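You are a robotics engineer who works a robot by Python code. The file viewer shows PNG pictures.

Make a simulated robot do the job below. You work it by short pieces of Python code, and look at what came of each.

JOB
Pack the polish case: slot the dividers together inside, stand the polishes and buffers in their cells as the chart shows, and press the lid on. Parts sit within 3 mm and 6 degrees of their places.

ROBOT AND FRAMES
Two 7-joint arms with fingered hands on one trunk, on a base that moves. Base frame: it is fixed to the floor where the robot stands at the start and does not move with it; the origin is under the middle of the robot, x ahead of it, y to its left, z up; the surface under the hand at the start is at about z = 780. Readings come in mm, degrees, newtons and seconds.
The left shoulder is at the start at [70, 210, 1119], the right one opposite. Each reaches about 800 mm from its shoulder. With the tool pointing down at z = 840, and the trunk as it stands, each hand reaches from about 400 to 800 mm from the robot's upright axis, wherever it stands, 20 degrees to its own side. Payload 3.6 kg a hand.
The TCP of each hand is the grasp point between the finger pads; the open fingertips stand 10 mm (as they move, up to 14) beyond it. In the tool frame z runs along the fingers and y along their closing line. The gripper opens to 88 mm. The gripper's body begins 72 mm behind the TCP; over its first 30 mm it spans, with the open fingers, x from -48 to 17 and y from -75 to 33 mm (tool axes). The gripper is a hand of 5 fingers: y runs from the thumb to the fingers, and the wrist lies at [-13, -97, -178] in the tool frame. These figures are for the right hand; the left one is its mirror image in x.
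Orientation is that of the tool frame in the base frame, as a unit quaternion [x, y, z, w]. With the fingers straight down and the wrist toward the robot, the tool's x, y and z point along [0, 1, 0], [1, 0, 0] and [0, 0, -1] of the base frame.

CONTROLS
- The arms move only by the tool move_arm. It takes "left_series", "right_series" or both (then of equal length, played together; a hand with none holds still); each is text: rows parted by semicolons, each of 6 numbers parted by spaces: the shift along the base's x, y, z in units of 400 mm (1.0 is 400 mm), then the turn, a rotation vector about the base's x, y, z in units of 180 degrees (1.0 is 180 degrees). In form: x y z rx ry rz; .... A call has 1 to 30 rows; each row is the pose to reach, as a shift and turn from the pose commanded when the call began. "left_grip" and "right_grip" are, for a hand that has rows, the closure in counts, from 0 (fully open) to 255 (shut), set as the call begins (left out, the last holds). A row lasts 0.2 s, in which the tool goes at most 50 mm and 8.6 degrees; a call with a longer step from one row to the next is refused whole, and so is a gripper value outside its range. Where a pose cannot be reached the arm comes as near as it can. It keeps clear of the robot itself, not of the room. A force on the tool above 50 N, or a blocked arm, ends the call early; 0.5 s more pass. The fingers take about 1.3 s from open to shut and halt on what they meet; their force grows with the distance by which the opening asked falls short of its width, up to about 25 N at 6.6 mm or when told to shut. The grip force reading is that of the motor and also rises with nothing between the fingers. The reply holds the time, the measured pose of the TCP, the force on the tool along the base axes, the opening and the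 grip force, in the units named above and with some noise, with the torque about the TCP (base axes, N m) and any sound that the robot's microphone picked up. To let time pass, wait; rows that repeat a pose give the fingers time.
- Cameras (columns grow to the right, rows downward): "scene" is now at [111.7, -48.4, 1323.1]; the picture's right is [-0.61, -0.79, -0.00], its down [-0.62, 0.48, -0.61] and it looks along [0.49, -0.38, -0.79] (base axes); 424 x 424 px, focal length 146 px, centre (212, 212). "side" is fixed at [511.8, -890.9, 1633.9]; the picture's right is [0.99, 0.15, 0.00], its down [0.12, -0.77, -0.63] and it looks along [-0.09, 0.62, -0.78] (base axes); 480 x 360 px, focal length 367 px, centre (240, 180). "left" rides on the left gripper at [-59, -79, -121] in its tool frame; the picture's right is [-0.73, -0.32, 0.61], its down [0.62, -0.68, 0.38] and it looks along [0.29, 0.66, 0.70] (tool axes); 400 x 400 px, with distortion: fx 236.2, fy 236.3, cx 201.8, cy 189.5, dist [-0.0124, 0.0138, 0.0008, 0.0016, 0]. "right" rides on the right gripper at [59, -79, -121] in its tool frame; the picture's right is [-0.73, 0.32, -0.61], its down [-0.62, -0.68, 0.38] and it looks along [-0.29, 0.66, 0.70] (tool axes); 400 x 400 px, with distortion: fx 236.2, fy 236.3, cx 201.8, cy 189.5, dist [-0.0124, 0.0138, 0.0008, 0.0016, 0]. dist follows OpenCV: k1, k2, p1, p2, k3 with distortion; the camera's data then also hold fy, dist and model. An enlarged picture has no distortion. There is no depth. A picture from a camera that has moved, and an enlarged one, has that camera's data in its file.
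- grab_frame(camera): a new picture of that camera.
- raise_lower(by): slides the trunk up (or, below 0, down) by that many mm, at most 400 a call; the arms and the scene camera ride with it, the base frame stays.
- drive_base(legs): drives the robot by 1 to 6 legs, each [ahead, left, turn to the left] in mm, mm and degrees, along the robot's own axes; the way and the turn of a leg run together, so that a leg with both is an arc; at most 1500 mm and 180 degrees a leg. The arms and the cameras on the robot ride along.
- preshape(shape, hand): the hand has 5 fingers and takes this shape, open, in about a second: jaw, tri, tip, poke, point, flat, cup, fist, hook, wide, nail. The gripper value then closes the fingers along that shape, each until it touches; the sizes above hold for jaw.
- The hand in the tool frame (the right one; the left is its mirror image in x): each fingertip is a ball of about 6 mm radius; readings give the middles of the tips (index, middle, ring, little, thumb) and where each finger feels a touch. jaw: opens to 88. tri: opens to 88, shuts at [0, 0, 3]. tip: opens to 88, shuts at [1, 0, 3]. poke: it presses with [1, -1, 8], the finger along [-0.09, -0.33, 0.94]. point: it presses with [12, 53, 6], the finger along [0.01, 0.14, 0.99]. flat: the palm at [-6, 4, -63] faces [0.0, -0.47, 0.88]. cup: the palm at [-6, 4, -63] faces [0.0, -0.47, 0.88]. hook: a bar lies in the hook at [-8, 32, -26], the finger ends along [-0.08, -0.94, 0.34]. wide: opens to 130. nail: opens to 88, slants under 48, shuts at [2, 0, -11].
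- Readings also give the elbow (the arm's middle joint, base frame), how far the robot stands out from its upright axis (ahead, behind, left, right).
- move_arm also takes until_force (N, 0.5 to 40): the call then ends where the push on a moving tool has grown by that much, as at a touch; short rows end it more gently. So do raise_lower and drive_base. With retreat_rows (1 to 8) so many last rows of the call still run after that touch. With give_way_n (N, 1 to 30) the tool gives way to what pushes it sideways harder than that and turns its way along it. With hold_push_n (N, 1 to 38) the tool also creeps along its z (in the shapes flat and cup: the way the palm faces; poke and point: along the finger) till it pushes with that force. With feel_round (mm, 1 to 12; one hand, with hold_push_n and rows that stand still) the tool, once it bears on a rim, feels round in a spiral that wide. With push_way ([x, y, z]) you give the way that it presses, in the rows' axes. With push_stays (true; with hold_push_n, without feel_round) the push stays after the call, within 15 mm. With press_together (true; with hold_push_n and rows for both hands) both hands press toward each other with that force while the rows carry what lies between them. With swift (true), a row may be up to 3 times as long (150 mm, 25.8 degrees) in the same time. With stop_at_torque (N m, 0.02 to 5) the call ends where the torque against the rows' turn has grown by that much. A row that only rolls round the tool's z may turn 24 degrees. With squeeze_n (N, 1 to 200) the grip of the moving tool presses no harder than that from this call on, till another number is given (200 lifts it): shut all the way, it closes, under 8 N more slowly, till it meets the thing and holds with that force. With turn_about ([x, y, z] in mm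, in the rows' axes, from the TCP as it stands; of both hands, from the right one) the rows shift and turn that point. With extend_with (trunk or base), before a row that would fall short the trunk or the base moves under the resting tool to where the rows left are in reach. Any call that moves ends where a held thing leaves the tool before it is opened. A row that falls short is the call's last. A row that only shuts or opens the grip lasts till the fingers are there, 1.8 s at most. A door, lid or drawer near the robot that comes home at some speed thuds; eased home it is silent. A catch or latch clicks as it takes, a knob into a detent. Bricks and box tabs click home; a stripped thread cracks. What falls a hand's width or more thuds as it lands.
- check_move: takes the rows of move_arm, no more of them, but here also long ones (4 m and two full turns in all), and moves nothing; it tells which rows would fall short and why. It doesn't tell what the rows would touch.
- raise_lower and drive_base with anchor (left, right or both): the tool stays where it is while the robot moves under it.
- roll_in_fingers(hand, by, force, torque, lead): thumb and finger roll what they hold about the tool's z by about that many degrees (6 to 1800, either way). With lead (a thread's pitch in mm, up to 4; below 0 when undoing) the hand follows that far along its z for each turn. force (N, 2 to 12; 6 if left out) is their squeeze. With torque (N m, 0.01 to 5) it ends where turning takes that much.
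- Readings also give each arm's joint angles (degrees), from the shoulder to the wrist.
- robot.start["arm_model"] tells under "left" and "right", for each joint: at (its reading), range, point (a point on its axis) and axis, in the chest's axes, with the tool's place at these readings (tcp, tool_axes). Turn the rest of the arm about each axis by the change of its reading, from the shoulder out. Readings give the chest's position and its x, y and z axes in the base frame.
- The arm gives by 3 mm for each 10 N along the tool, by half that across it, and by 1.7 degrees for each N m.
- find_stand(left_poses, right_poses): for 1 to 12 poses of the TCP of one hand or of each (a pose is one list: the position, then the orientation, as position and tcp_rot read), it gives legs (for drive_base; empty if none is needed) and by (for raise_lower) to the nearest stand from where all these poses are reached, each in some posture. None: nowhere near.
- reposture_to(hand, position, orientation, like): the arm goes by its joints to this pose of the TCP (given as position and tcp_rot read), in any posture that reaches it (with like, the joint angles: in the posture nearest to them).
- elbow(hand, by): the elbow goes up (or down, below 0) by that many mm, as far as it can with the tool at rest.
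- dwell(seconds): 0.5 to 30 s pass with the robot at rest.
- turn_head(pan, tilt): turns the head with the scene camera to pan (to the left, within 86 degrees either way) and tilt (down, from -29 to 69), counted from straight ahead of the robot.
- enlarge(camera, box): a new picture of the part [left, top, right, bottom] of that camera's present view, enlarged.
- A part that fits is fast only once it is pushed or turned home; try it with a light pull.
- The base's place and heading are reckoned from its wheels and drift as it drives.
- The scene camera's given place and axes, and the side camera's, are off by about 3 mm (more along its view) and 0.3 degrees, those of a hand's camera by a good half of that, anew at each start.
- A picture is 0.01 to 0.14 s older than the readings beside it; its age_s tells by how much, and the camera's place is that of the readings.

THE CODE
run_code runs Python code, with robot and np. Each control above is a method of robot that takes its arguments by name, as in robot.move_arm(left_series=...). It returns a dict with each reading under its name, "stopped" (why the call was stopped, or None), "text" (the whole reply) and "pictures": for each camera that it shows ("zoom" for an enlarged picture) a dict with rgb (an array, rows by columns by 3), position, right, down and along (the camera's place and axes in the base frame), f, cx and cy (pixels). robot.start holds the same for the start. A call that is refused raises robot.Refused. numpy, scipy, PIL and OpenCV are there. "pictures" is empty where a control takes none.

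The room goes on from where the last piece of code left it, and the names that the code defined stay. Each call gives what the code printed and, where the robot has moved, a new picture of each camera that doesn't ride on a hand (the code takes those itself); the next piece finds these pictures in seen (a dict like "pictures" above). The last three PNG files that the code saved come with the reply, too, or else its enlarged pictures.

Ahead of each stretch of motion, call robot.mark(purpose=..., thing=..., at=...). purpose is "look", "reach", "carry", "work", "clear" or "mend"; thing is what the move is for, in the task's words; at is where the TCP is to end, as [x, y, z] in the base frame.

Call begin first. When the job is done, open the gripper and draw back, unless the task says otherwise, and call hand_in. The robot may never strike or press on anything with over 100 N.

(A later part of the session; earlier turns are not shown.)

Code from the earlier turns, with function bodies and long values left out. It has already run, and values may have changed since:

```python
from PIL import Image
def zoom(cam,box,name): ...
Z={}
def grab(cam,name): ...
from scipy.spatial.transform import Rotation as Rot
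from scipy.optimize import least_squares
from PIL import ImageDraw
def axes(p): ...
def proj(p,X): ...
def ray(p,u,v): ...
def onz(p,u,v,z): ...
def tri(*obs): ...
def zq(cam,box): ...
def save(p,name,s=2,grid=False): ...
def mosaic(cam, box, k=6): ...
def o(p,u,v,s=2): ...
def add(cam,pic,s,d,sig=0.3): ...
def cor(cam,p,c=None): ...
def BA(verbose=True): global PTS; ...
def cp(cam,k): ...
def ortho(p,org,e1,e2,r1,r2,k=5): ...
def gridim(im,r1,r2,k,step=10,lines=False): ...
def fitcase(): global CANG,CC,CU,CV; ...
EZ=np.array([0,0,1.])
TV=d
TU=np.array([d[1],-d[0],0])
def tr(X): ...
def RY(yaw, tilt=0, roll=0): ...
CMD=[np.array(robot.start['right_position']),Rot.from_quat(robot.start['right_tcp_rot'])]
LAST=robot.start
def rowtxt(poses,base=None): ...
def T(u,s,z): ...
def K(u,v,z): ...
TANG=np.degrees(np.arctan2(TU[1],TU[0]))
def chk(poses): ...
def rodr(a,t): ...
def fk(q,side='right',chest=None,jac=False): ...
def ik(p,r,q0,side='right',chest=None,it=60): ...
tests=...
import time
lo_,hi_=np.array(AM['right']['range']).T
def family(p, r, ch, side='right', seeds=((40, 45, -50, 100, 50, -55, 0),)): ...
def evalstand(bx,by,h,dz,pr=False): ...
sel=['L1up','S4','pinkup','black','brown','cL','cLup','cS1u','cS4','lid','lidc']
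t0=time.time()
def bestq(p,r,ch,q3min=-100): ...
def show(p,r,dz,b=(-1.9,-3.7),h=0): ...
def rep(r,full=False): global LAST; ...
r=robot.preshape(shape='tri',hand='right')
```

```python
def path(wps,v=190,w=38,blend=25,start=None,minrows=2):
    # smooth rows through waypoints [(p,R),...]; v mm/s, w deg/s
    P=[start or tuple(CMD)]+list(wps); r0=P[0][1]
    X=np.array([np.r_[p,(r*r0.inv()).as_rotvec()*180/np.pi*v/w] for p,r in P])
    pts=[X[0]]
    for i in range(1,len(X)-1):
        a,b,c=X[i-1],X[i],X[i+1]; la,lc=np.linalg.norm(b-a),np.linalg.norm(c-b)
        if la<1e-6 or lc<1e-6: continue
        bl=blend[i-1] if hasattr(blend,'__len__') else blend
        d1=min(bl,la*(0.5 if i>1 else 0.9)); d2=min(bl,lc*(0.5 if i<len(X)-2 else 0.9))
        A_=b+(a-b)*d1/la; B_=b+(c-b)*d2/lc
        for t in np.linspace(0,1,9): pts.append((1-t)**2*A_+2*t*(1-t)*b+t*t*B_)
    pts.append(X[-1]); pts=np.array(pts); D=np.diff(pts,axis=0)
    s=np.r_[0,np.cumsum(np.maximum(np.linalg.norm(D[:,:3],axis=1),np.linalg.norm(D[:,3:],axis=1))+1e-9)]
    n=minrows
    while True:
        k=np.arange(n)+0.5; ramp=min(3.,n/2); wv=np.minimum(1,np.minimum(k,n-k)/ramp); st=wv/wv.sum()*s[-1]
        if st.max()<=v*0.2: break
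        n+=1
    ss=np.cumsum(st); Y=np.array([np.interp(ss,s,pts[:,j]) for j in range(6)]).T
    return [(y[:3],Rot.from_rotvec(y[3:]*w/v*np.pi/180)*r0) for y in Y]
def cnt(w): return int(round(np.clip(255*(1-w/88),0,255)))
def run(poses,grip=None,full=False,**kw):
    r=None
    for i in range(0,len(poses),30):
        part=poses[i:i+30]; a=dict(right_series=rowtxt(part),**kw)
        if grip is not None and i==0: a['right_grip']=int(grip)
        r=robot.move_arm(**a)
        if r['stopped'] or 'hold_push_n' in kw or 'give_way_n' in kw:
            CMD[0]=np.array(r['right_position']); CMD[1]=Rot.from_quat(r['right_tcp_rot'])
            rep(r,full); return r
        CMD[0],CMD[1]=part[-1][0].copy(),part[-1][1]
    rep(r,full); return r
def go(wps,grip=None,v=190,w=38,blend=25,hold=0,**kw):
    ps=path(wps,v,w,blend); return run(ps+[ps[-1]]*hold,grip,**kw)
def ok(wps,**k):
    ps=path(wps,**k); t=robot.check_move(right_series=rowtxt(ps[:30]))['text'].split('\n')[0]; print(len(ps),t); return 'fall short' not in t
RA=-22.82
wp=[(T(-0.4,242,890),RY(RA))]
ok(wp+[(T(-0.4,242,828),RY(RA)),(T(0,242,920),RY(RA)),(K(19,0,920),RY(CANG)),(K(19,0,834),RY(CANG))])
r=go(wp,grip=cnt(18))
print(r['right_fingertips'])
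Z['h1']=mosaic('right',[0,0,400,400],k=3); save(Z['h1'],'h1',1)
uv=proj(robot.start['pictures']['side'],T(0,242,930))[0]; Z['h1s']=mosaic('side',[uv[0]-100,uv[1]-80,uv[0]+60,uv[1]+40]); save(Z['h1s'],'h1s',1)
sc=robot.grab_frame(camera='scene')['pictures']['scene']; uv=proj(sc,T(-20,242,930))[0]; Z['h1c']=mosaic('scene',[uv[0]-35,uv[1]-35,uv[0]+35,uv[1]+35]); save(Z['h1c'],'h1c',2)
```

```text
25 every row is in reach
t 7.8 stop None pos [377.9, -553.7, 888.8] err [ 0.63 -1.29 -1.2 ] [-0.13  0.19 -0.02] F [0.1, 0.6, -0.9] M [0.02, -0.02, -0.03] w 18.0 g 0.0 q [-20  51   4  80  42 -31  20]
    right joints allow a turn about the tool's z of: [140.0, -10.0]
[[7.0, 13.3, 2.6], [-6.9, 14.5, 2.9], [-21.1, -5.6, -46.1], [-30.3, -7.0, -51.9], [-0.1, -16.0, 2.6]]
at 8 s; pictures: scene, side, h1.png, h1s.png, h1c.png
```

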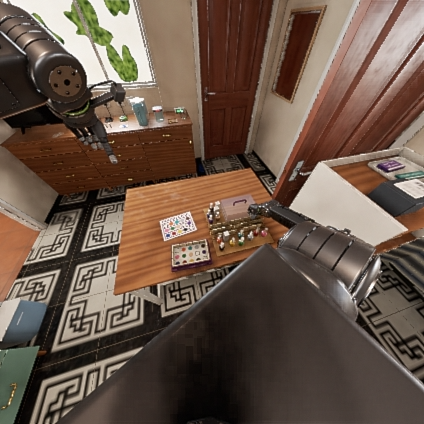

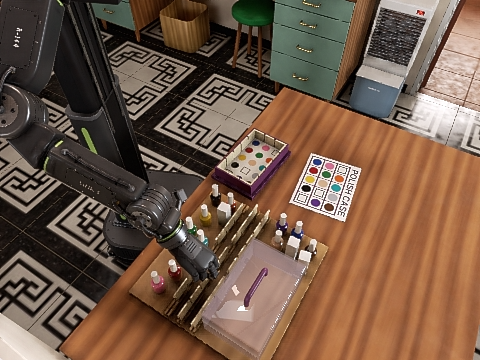

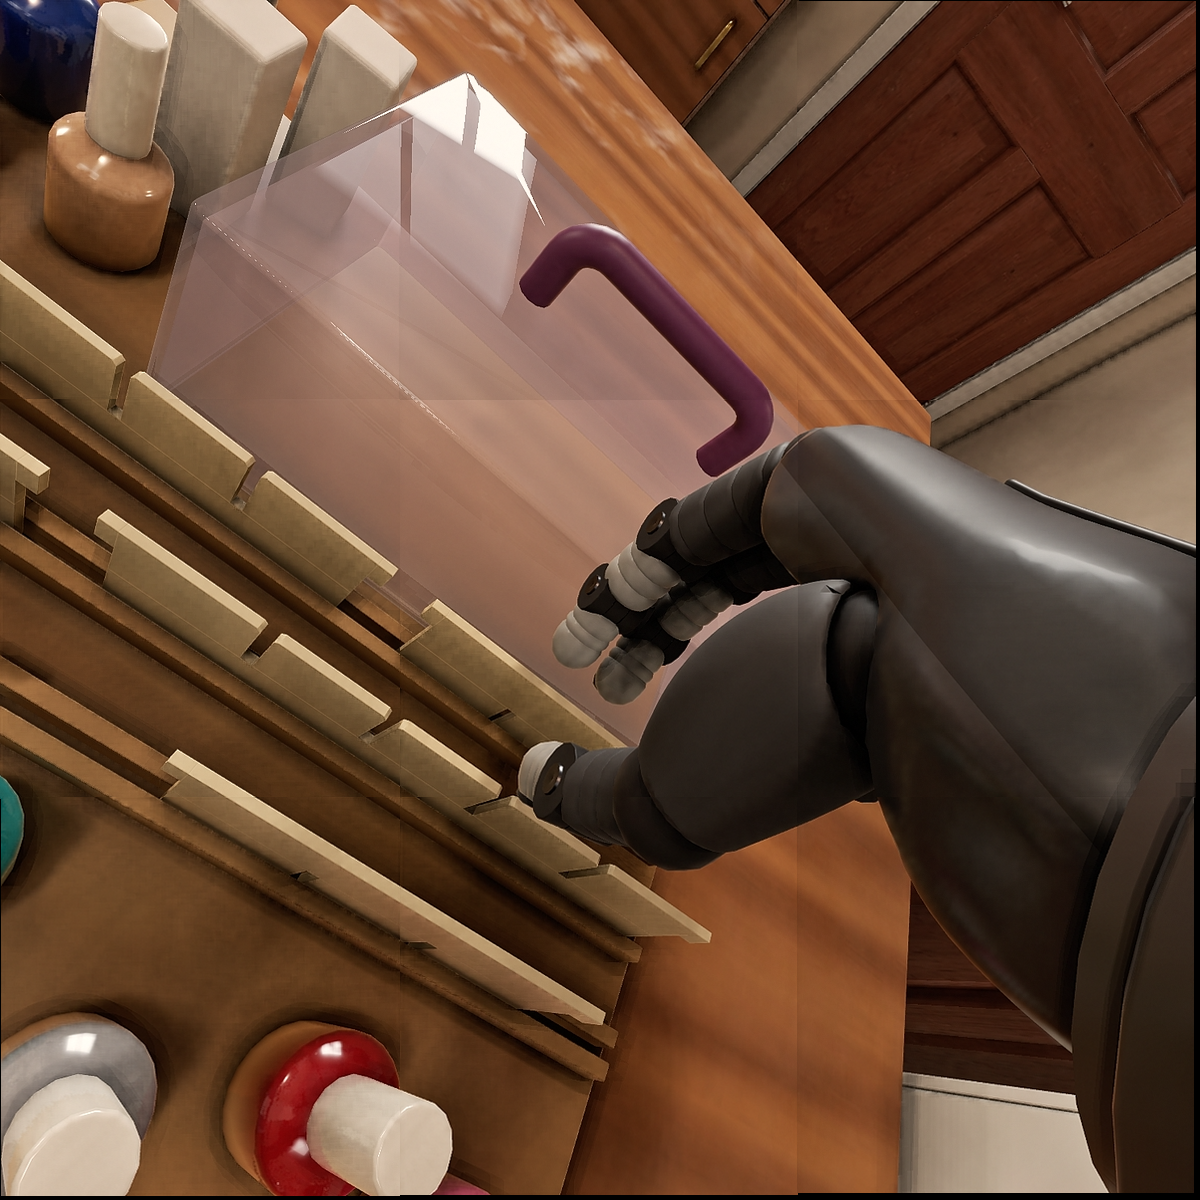

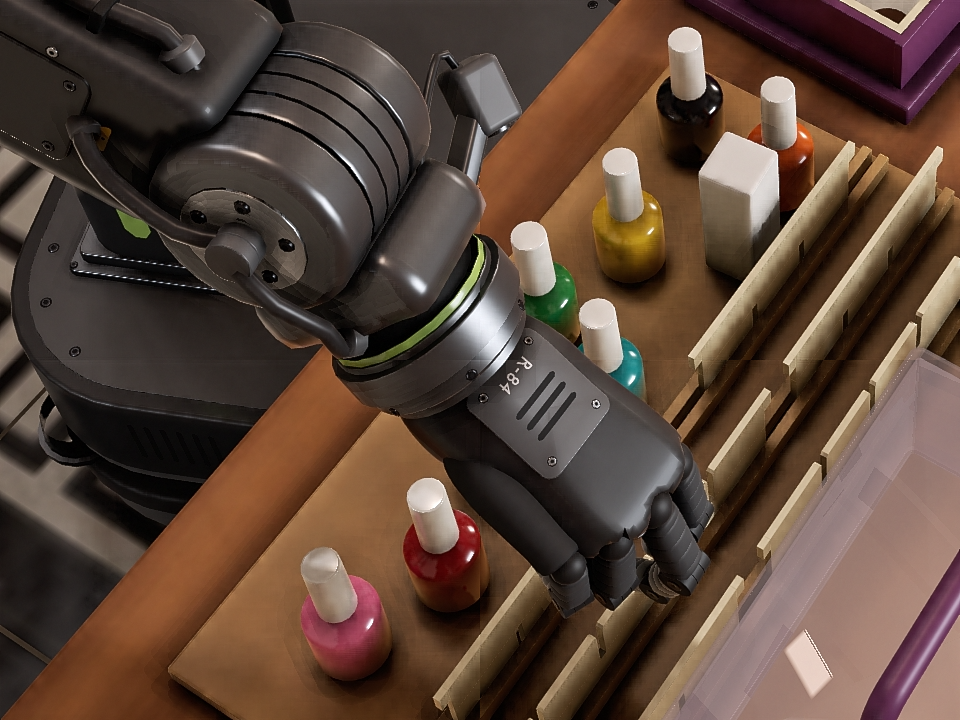

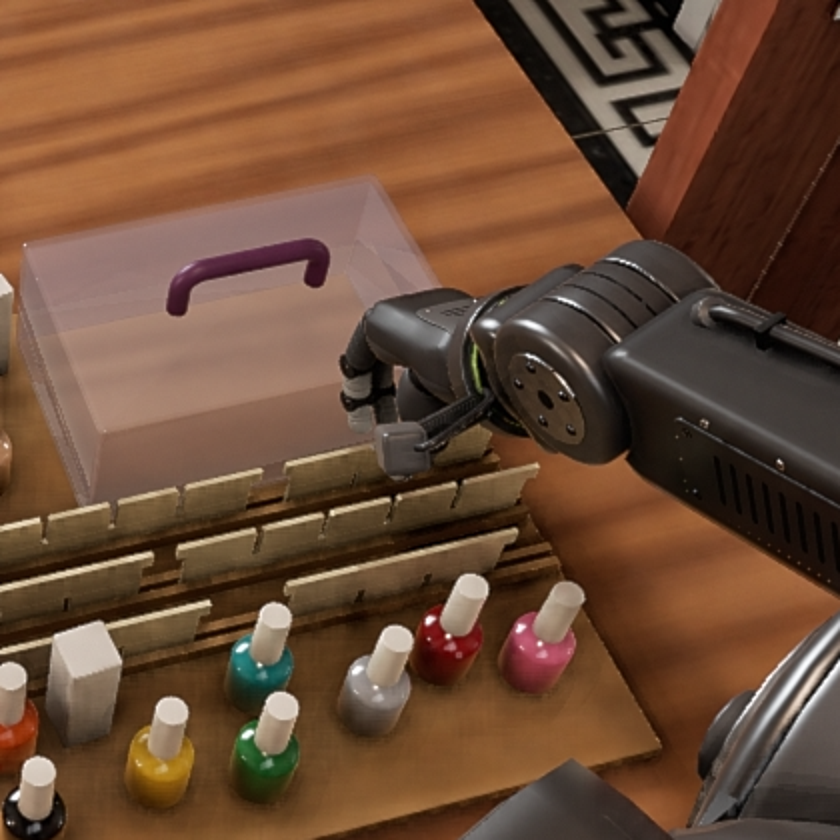

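```python
def tool(r=None):
    r=r or LAST; return np.array(r['right_position']),Rot.from_quat(r['right_tcp_rot']).as_matrix()
def draw(p,segs,name,s=1,crop=None,col=(0,255,0)):
    im=Image.fromarray(p['rgb'])
    if crop: im=im.crop(crop)
    off=np.array(crop[:2]) if crop else np.zeros(2)
    if s!=1: im=im.resize((int(im.width*s),int(im.height*s)),Image.BICUBIC)
    d=ImageDraw.Draw(im)
    for sg in segs:
        sg=np.array(sg,float)
        if np.any((sg-p['position'])@np.array(p['along'])<5): continue
        uv=(proj(p,sg)-off)*s-0.5
        if len(uv)==1: d.ellipse([uv[0,0]-2,uv[0,1]-2,uv[0,0]+2,uv[0,1]+2],fill=(255,0,0))
        else: d.line([tuple(x) for x in uv],fill=col,width=1)
    im.save(name+'.png')
def circ(c,r,e1=(1,0,0),e2=(0,1,0)):
    t=np.linspace(0,2*np.pi,33)[:,None]; return np.array(c)+r*(np.cos(t)*np.array(e1)+np.sin(t)*np.array(e2))
def ball(p,c,r):
    d=np.array(c)-p['position']; d/=np.linalg.norm(d); e1=np.cross(d,[0,0,1]); e1/=np.linalg.norm(e1); return circ(c,r,e1,np.cross(d,e1))
DIV=dict(L1=(-0.4,242,'L'),L2=(35.1,98.7,'L'),S1=(-34.9,80.5,'S'),S2=(-35.6,250.4,'S'),S3=(0,62.7,'S'),S4=(34.3,278.5,'S'))
def divsegs(c,e,n,kind,up=EZ,H=44):
    # c: middle of top edge; e along; n normal
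    L=101.75 if kind=='L' else 63.75; b=L-5; out=[]
    sl=[-57,-19,19,57] if kind=='L' else [-19,19]
    pr=[(-L,0),(L,0),(L,-9),(b,-9),(b,-H),(-b,-H),(-b,-9),(-L,-9),(-L,0)]
    for t in (-1.5,1.5):
        out.append([c+e*a+up*z+n*t for a,z in (pr if t<0 else pr[:2])])
    for a in sl:
        z0=0 if kind=='L' else -H
        out.append([c+e*(a+da)+up*z-n*1.5 for da,z in((-1.8,z0),(-1.8,-22),(1.8,-22),(1.8,z0))])
    return out
RU=np.array([np.cos(np.radians(RA)),np.sin(np.radians(RA)),0]); RV=np.array([-RU[1],RU[0],0])
H1=cp('right','h1'); P_,Rt=tool(); R1read=LAST
segs=[]
for n,(u,s,k) in DIV.items(): segs+=divsegs(T(u,s,835),RV,RU,k)
for n in PTS:
    if n[0]=='t': segs.append(circ(PTS[n],7.5))
for i in (0,1,4): segs.append(ball(H1,P_+Rt@np.array(LAST['right_fingertips'][i]),6))
draw(H1,segs,'o1')
r1=(-110,70);r2=(-130,20)
save(np.hstack([gridim(ortho(H1,P_+Rt[:,0]*x,Rt[:,1],Rt[:,2],r1,r2,4),r1,r2,4,lines=True) for x in (7,0)]),'o2',1)
```

```text
at 8 s; pictures: o1.png, o2.png
```

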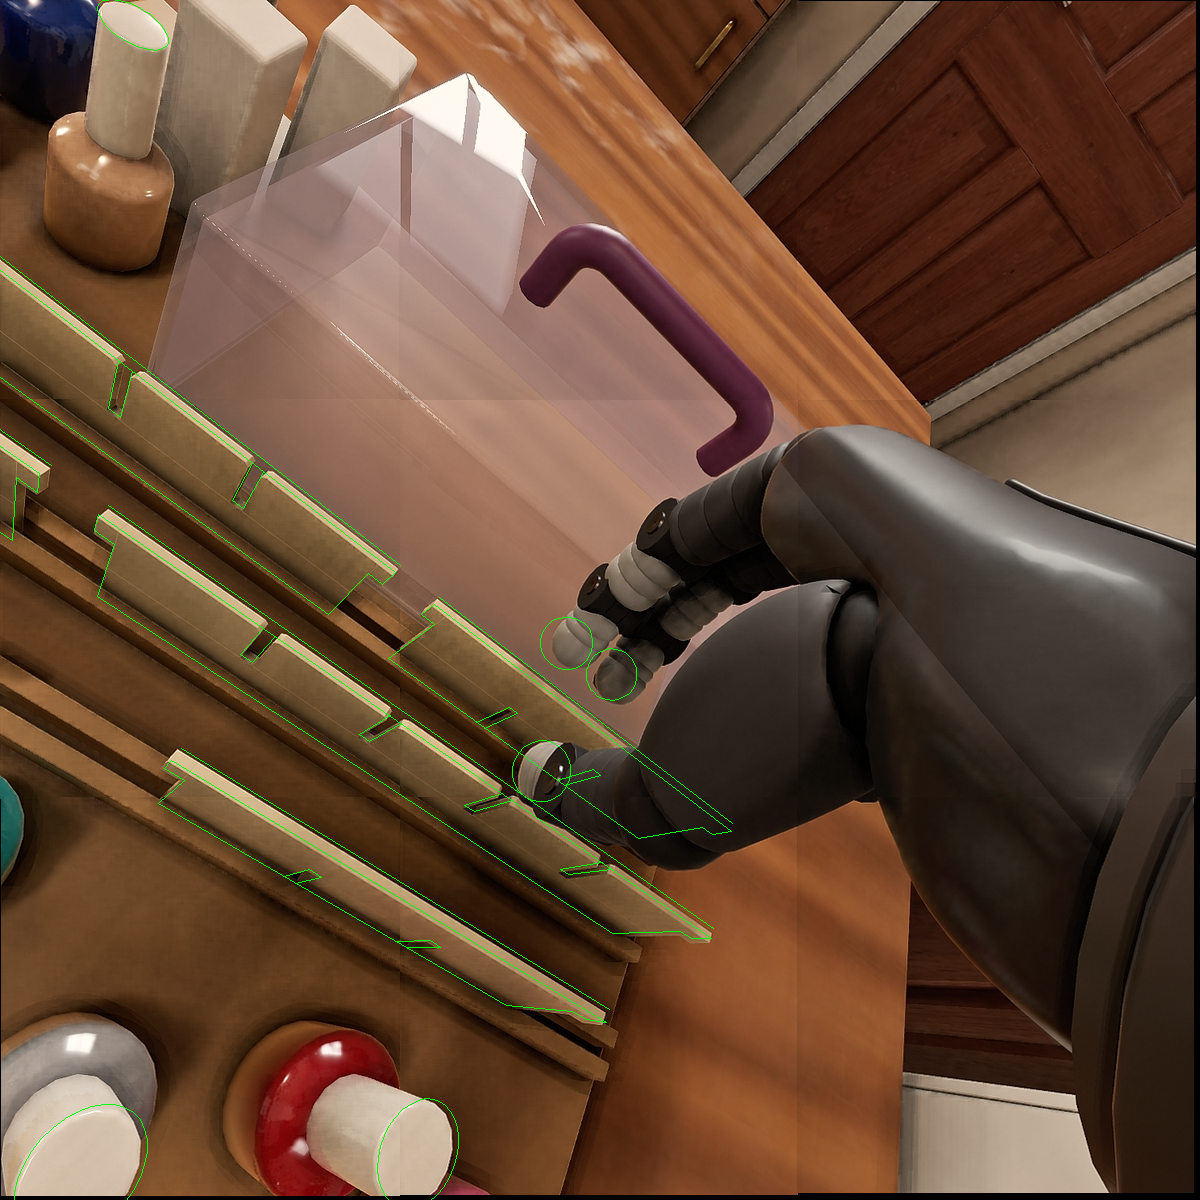

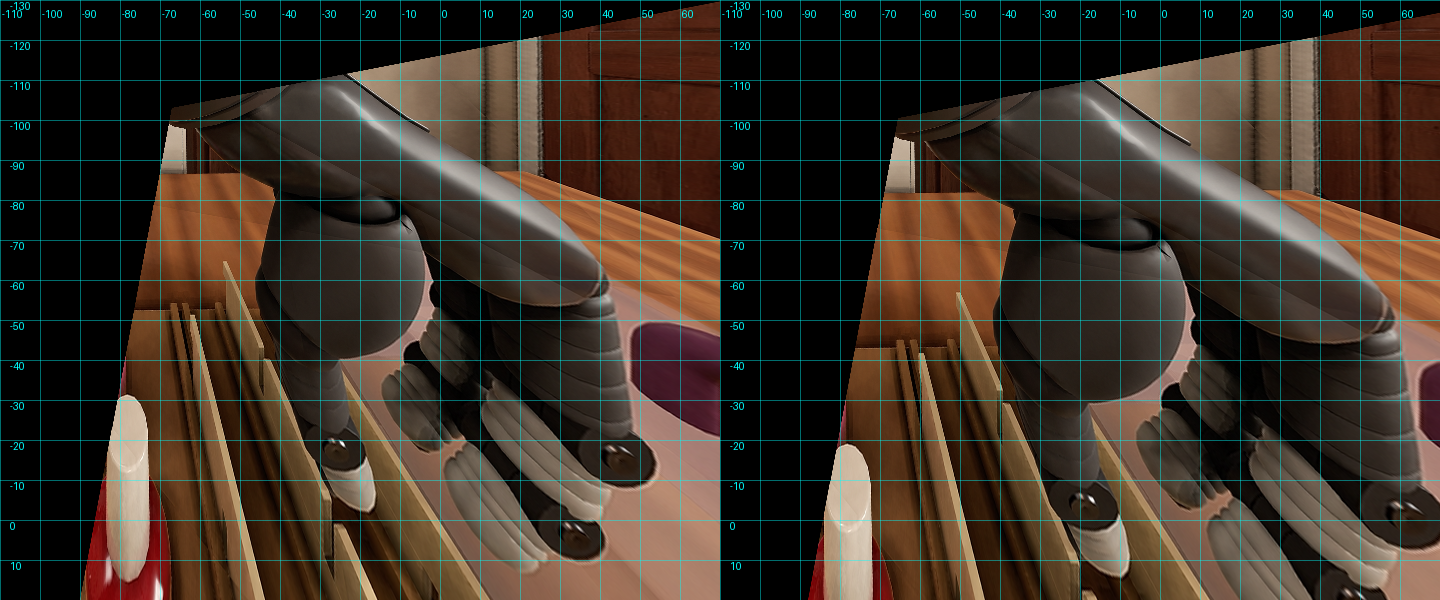

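```python
def ontool(p,u,v,ax,val,r=None):
    P,Rt=tool(r); o_,d=ray(p,u,v); o_=Rt.T@(o_-P); d=Rt.T@d; return o_+d*(val-o_[ax])/d[ax]
for n,(u,v) in dict(PIP=(656,520),DIP=(594,585),thIP=(556,778),MCPback=(800,435)).items():
    print(n,[ontool(H1,u,v,0,x) for x in (7,13,15)])
HC=cp('scene','h1c')
for a,b in (((656,520),(347,364)),((594,585),(346,398))):
    X,e=tri(o(H1,*a,1),o(HC,*b)); print(Rt.T@(X-P_),e)
HS=cp('side','h1s')
for u,v in ((705,562),(712,507),(668,497),(608,606),(565,610)):
    print((u,v),[ontool(HS,u,v,2,z) for z in(-25,-45,-60)])
Z['h1b']=mosaic('right',[0,0,200,200],k=6); save(Z['h1b'],'o1',1)
Z['h1d']=mosaic('right',[0,200,266,400],k=6); save(Z['h1d'],'o2',0.8)
```

```text
PIP [array([  7.  ,  46.23, -14.61]), array([ 13.  ,  31.69, -27.11]), array([ 15.  ,  26.84, -31.27])]
DIP [array([ 7.  , 32.99,  3.34]), array([ 13.  ,  19.99, -11.25]), array([ 15.  ,  15.66, -16.12])]
thIP [array([  7.  , -26.18, -18.65]), array([ 13.  , -32.28, -30.67]), array([ 15.  , -34.31, -34.68])]
MCPback [array([  7.  ,  42.12, -59.17]), array([ 13.  ,  28.05, -66.48]), array([ 15.  ,  23.37, -68.91])]
[ 11.6   31.78 -27.89] [1.61, 1.61]
[ 8.54 27.72 -3.89] [1.43, 1.43]
(705, 562) [array([ -2.09,  41.77, -25.  ]), array([ -9.32,  47.62, -45.  ]), array([-14.74,  52.01, -60.  ])]
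(712, 507) [array([ 16.58,  32.34, -25.  ]), array([  8.83,  38.45, -45.  ]), array([  3.02,  43.04, -60.  ])]
(668, 497) [array([ 11.6 ,  16.85, -25.  ]), array([  4.  ,  23.39, -45.  ]), array([ -1.71,  28.3 , -60.  ])]
(608, 606) [array([-33.06,  22.25, -25.  ]), array([-39.42,  28.64, -45.  ]), array([-44.2 ,  33.44, -60.  ])]
(565, 610) [array([-41.98,  10.48, -25.  ]), array([-48.1,  17.2, -45. ]), array([-52.69,  22.24, -60.  ])]
at 8 s; pictures: o1.png, o2.png
```

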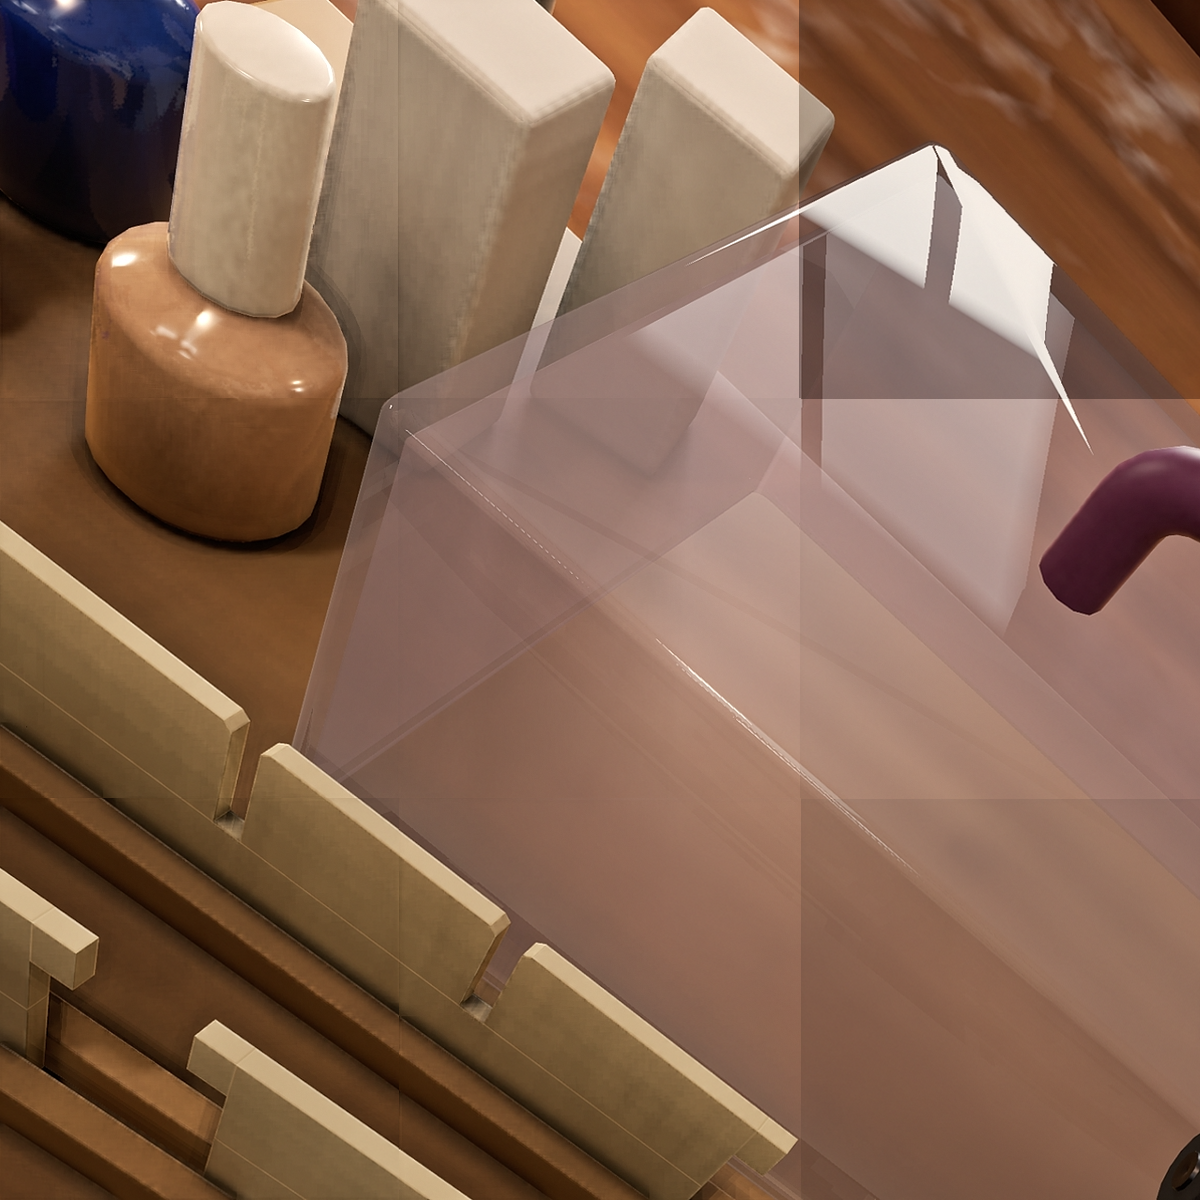

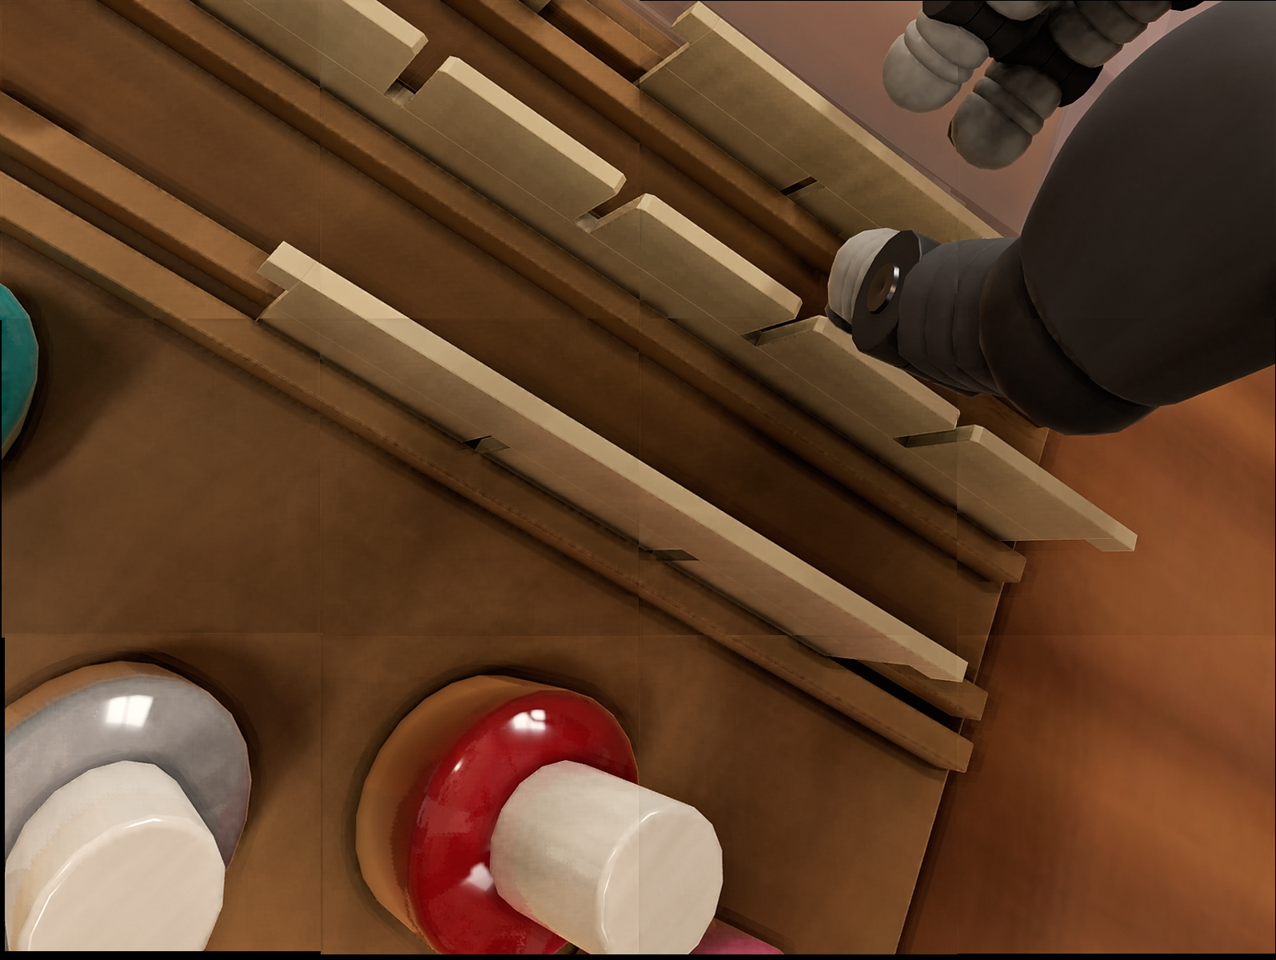

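```python
def bias(): return np.array(LAST['right_position'])-CMD[0]
r=go([(T(0.2,242,828.5)-bias()*0.5,RY(RA))],v=110,hold=1)
print(tr(r['right_position']))
Z['g1']=mosaic('right',[0,133,266,400],k=4.5); H=cp('right','g1')
segs=[]
for n,(u,s,k) in DIV.items(): segs+=divsegs(T(u,s,835),RV,RU,k)
draw(H,segs,'o1')
```

```text
t 10.1 stop None pos [376.8, -551.9, 829.0] err [-0.7  0.1 -0.1] [-0.19 -0.13  0.07] F [0.0, 0.4, 0.8] M [0.03, 0.01, -0.01] w 18.0 g 0.0 q [-11  46  -5  65  44 -22  12]
    right joints allow a turn about the tool's z of: [120.0, 0.0]
[ -1.03 241.71 829.  ]
at 10 s; pictures: scene, side, o1.png
```

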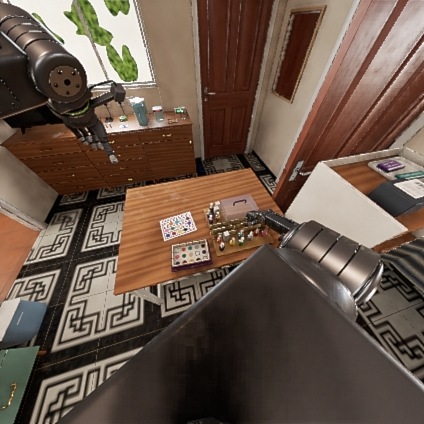

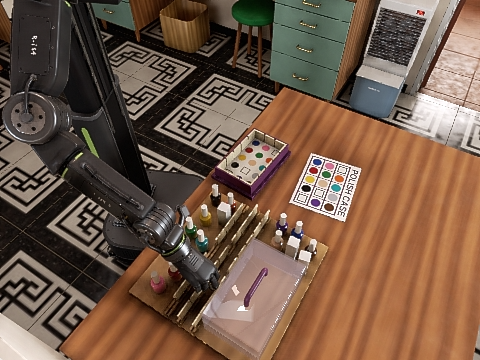

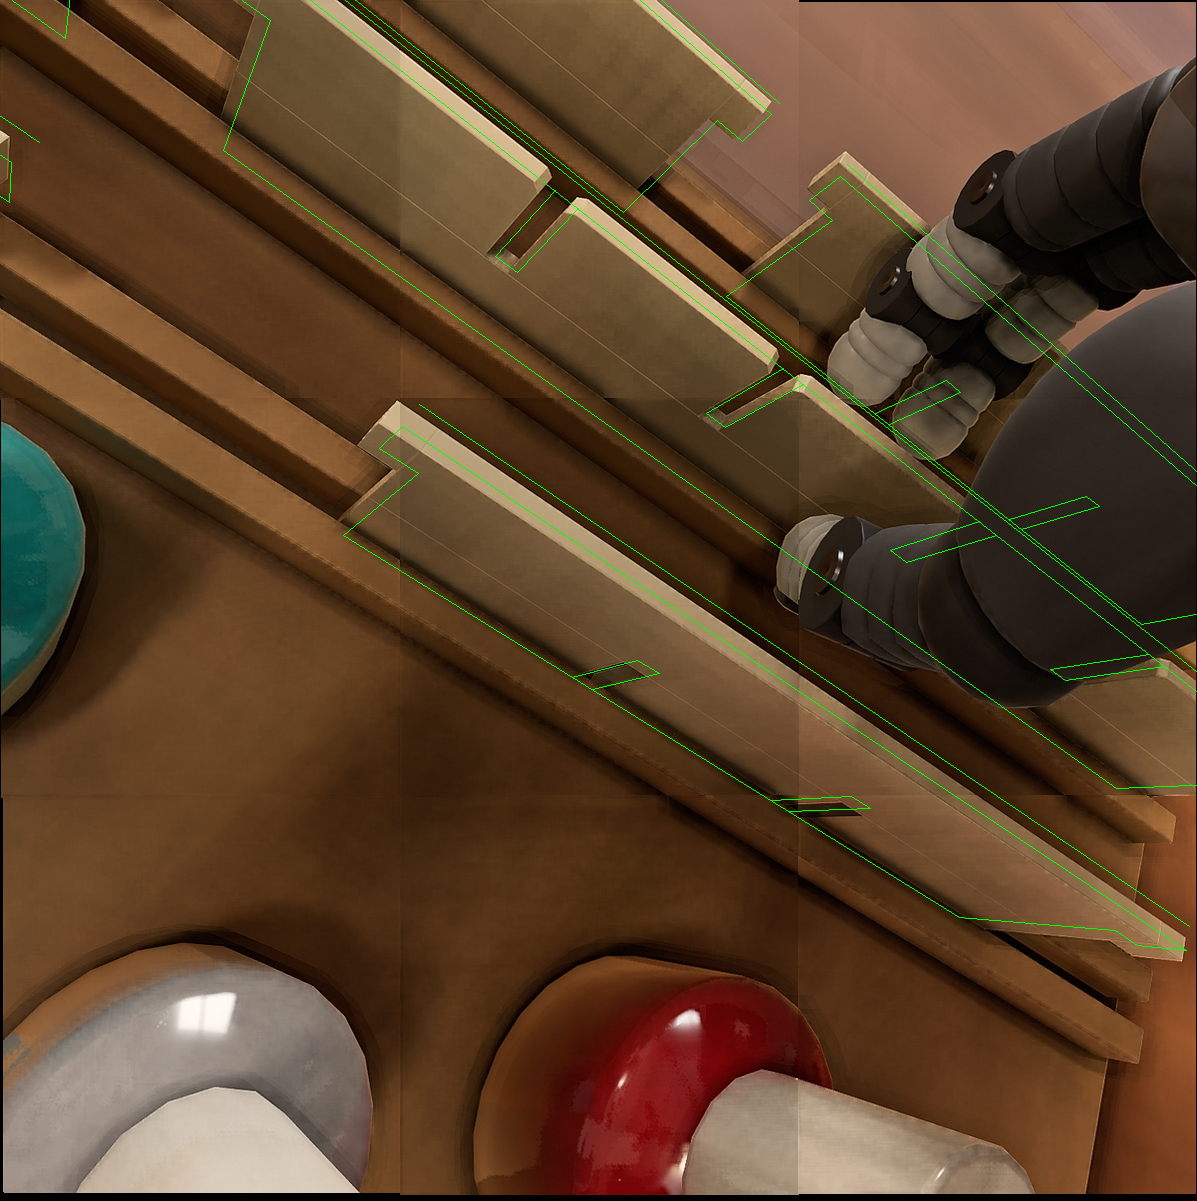

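```python
r=run([(CMD[0]+RU*0.8,CMD[1])]*2,grip=255,squeeze_n=20,full=False)
print(r['right_fingertips'])
robot.mark(purpose='carry',thing='first long divider',at=[float(v) for v in K(19,0,835)])
r=go([(CMD[0]+EZ*22,CMD[1])],v=70)
print(r['right_fingertips'])
Z['g2']=mosaic('right',[0,0,400,400],k=3); save(Z['g2'],'o1',1)
```

```text
t 11.7 stop None pos [377.2, -552.1, 829.5] err [-1.04  0.21  0.4 ] [-0.35 -0.09  0.14] F [0.0, 0.4, -0.6] M [-0.01, -0.04, 0.03] w 0.0 g 20.3 q [-11  46  -5  65  45 -22  12]
    right_touch: [[3.0, 2.8, 2.1], [-6.2, 0.9, 4.1], -, -, [0.6, -1.1, 1.9]]
    right joints allow a turn about the tool's z of: [120.0, 0.0]
[[3.7, 5.0, 3.1], [-6.0, 4.2, 3.6], [-20.5, -5.8, -49.5], [-30.4, -7.0, -54.3], [0.1, -4.8, 2.4]]
t 12.7 stop None pos [377.7, -550.8, 851.6] err [-0.54  1.51  0.5 ] [-0.25 -0.03 -0.02] F [-0.2, 0.5, 0.0] M [0.0, -0.02, 0.0] w 0.0 g 19.8 q [-15  47  -1  71  42 -26  16]
    right_touch: [[2.4, 1.9, 1.9], [-5.7, 1.4, 1.8], -, -, [0.1, -1.5, 2.4]]
    right joints allow a turn about the tool's z of: [130.0, 0.0]
[[1.2, 4.4, 1.5], [-7.2, 3.2, 2.4], [-21.0, -5.6, -53.7], [-31.2, -5.4, -58.0], [-0.6, -6.0, 1.4]]
at 13 s; pictures: scene, side, o1.png
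```

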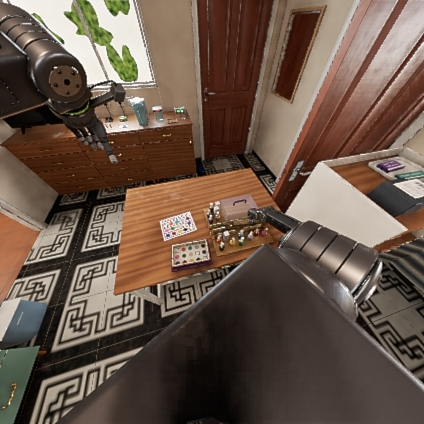

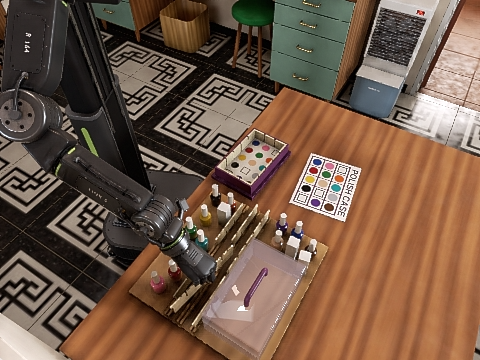

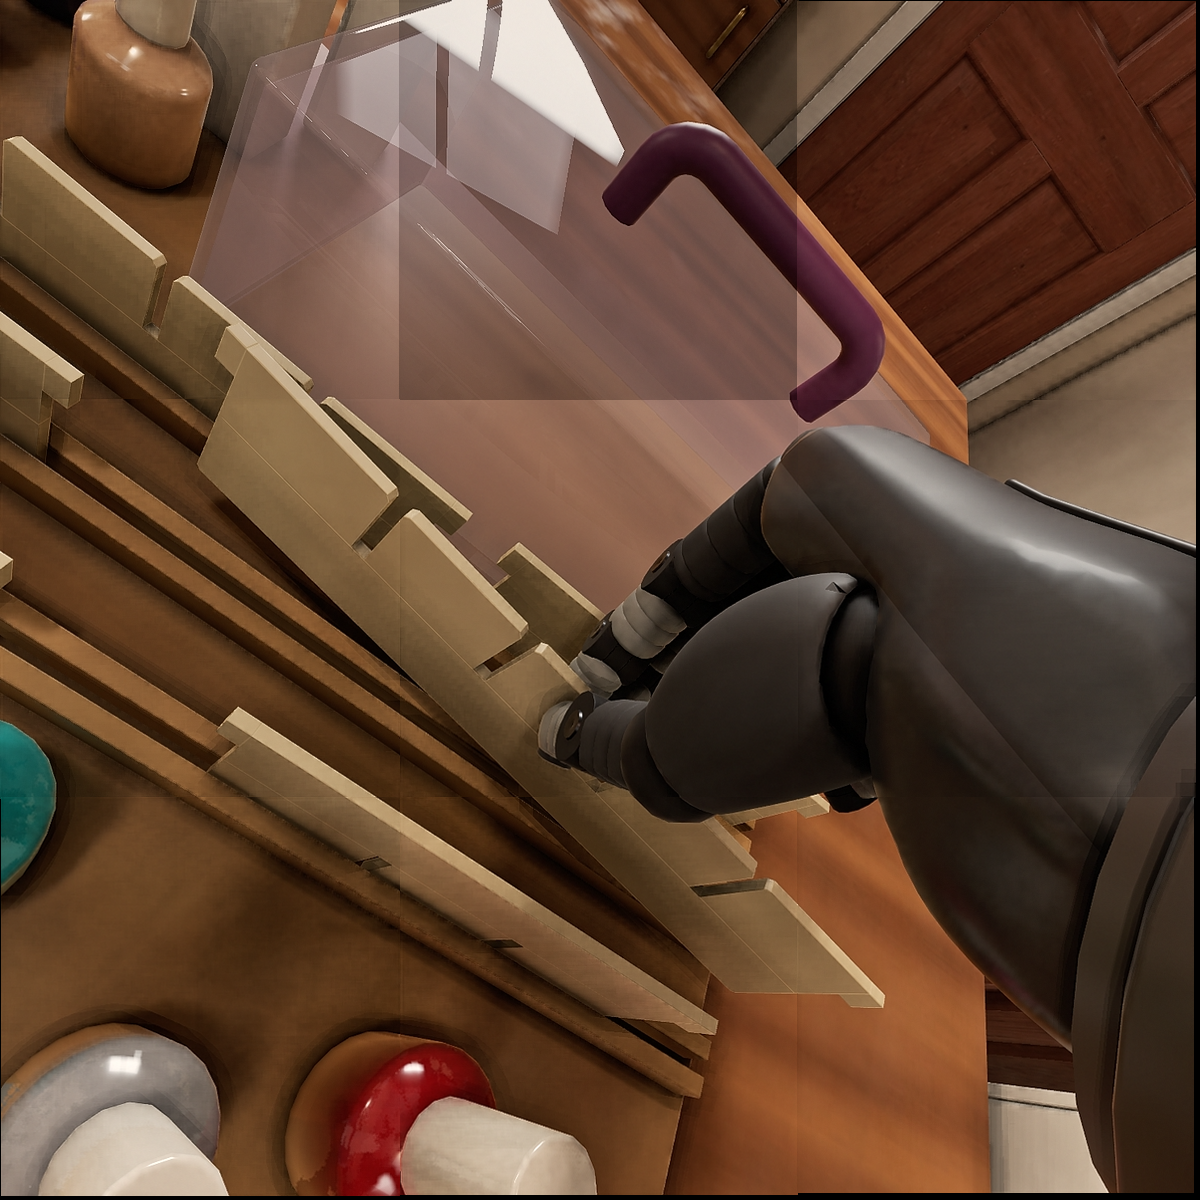

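```python
def pnp(p,mp,uv,P0,R0_,extra=None):
    mp=np.array(mp,float); uv=np.array(uv,float)
    def res(x):
        m=mp.copy()
        if extra is not None: m=m+extra*x[6]
        return (proj(p,P0+x[:3]+(Rot.from_rotvec(np.radians(x[3:6]))*R0_).apply(m))-uv).ravel()
    s=least_squares(res,np.zeros(6 if extra is None else 7)); x=s.x
    return P0+x[:3],Rot.from_rotvec(np.radians(x[3:6]))*R0_,x,s.fun.reshape(-1,2)
# divider frame: X=normal (tool +y), Y=along (tool +x), Z=up, origin at top middle
G=cp('right','g2'); P_,Rt=tool()
mp=[(1.5,101.75,0),(-1.5,96.75,-44),(-1.5,58.8,-22),(-1.5,55.2,-22),(-1.5,20.8,-22),(-1.5,17.2,-22),(-1.5,-55.2,-22),(-1.5,-58.8,-22),(1.5,-101.75,0),(-1.5,-101.75,0),(-1.5,-101.75,-9),(-1.5,-96.75,-44)]
uv=[(240,325),(198,463),(353,546),(363,554),(476,671),(486,679),(692,888),(701,896),(884,997),(884,1007),(855,1006),(738,992)]
ex=np.zeros((12,3)); ex[[1,11],2]=-1
Pd,Rd,x,e=pnp(G,mp,uv,P_+EZ*6,Rot.from_euler('z',RA,degrees=True),ex)
print(x,e.T); print('in tool',Rt.T@(Pd-P_),'euler zyx',Rd.as_euler('ZYX',degrees=True))
Z['g2s']=mosaic('side',[150,230,250,340]); GS=cp('side','g2s'); M=Rd.as_matrix()
draw(GS,divsegs(Pd,M[:,1],M[:,0],'L',M[:,2]),'o2',2)
draw(G,divsegs(Pd,M[:,1],M[:,0],'L',M[:,2]),'o1')
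```

```text
[-1.72  0.14  1.17 -0.45  0.97 -9.75 -1.41] [[-0.09  1.31 -0.56  1.43 -1.58 -0.53 -0.59 -0.11  2.82  0.91 -2.68 -0.5 ]
 [-2.26 -0.06  0.36  4.4  -2.1   1.01 -1.1   0.43 -1.86  0.82  0.71 -0.15]]
in tool [-0.57 -1.62 -7.17] euler zyx [-32.58   0.65  -0.85]
at 13 s; pictures: o2.png, o1.png
```

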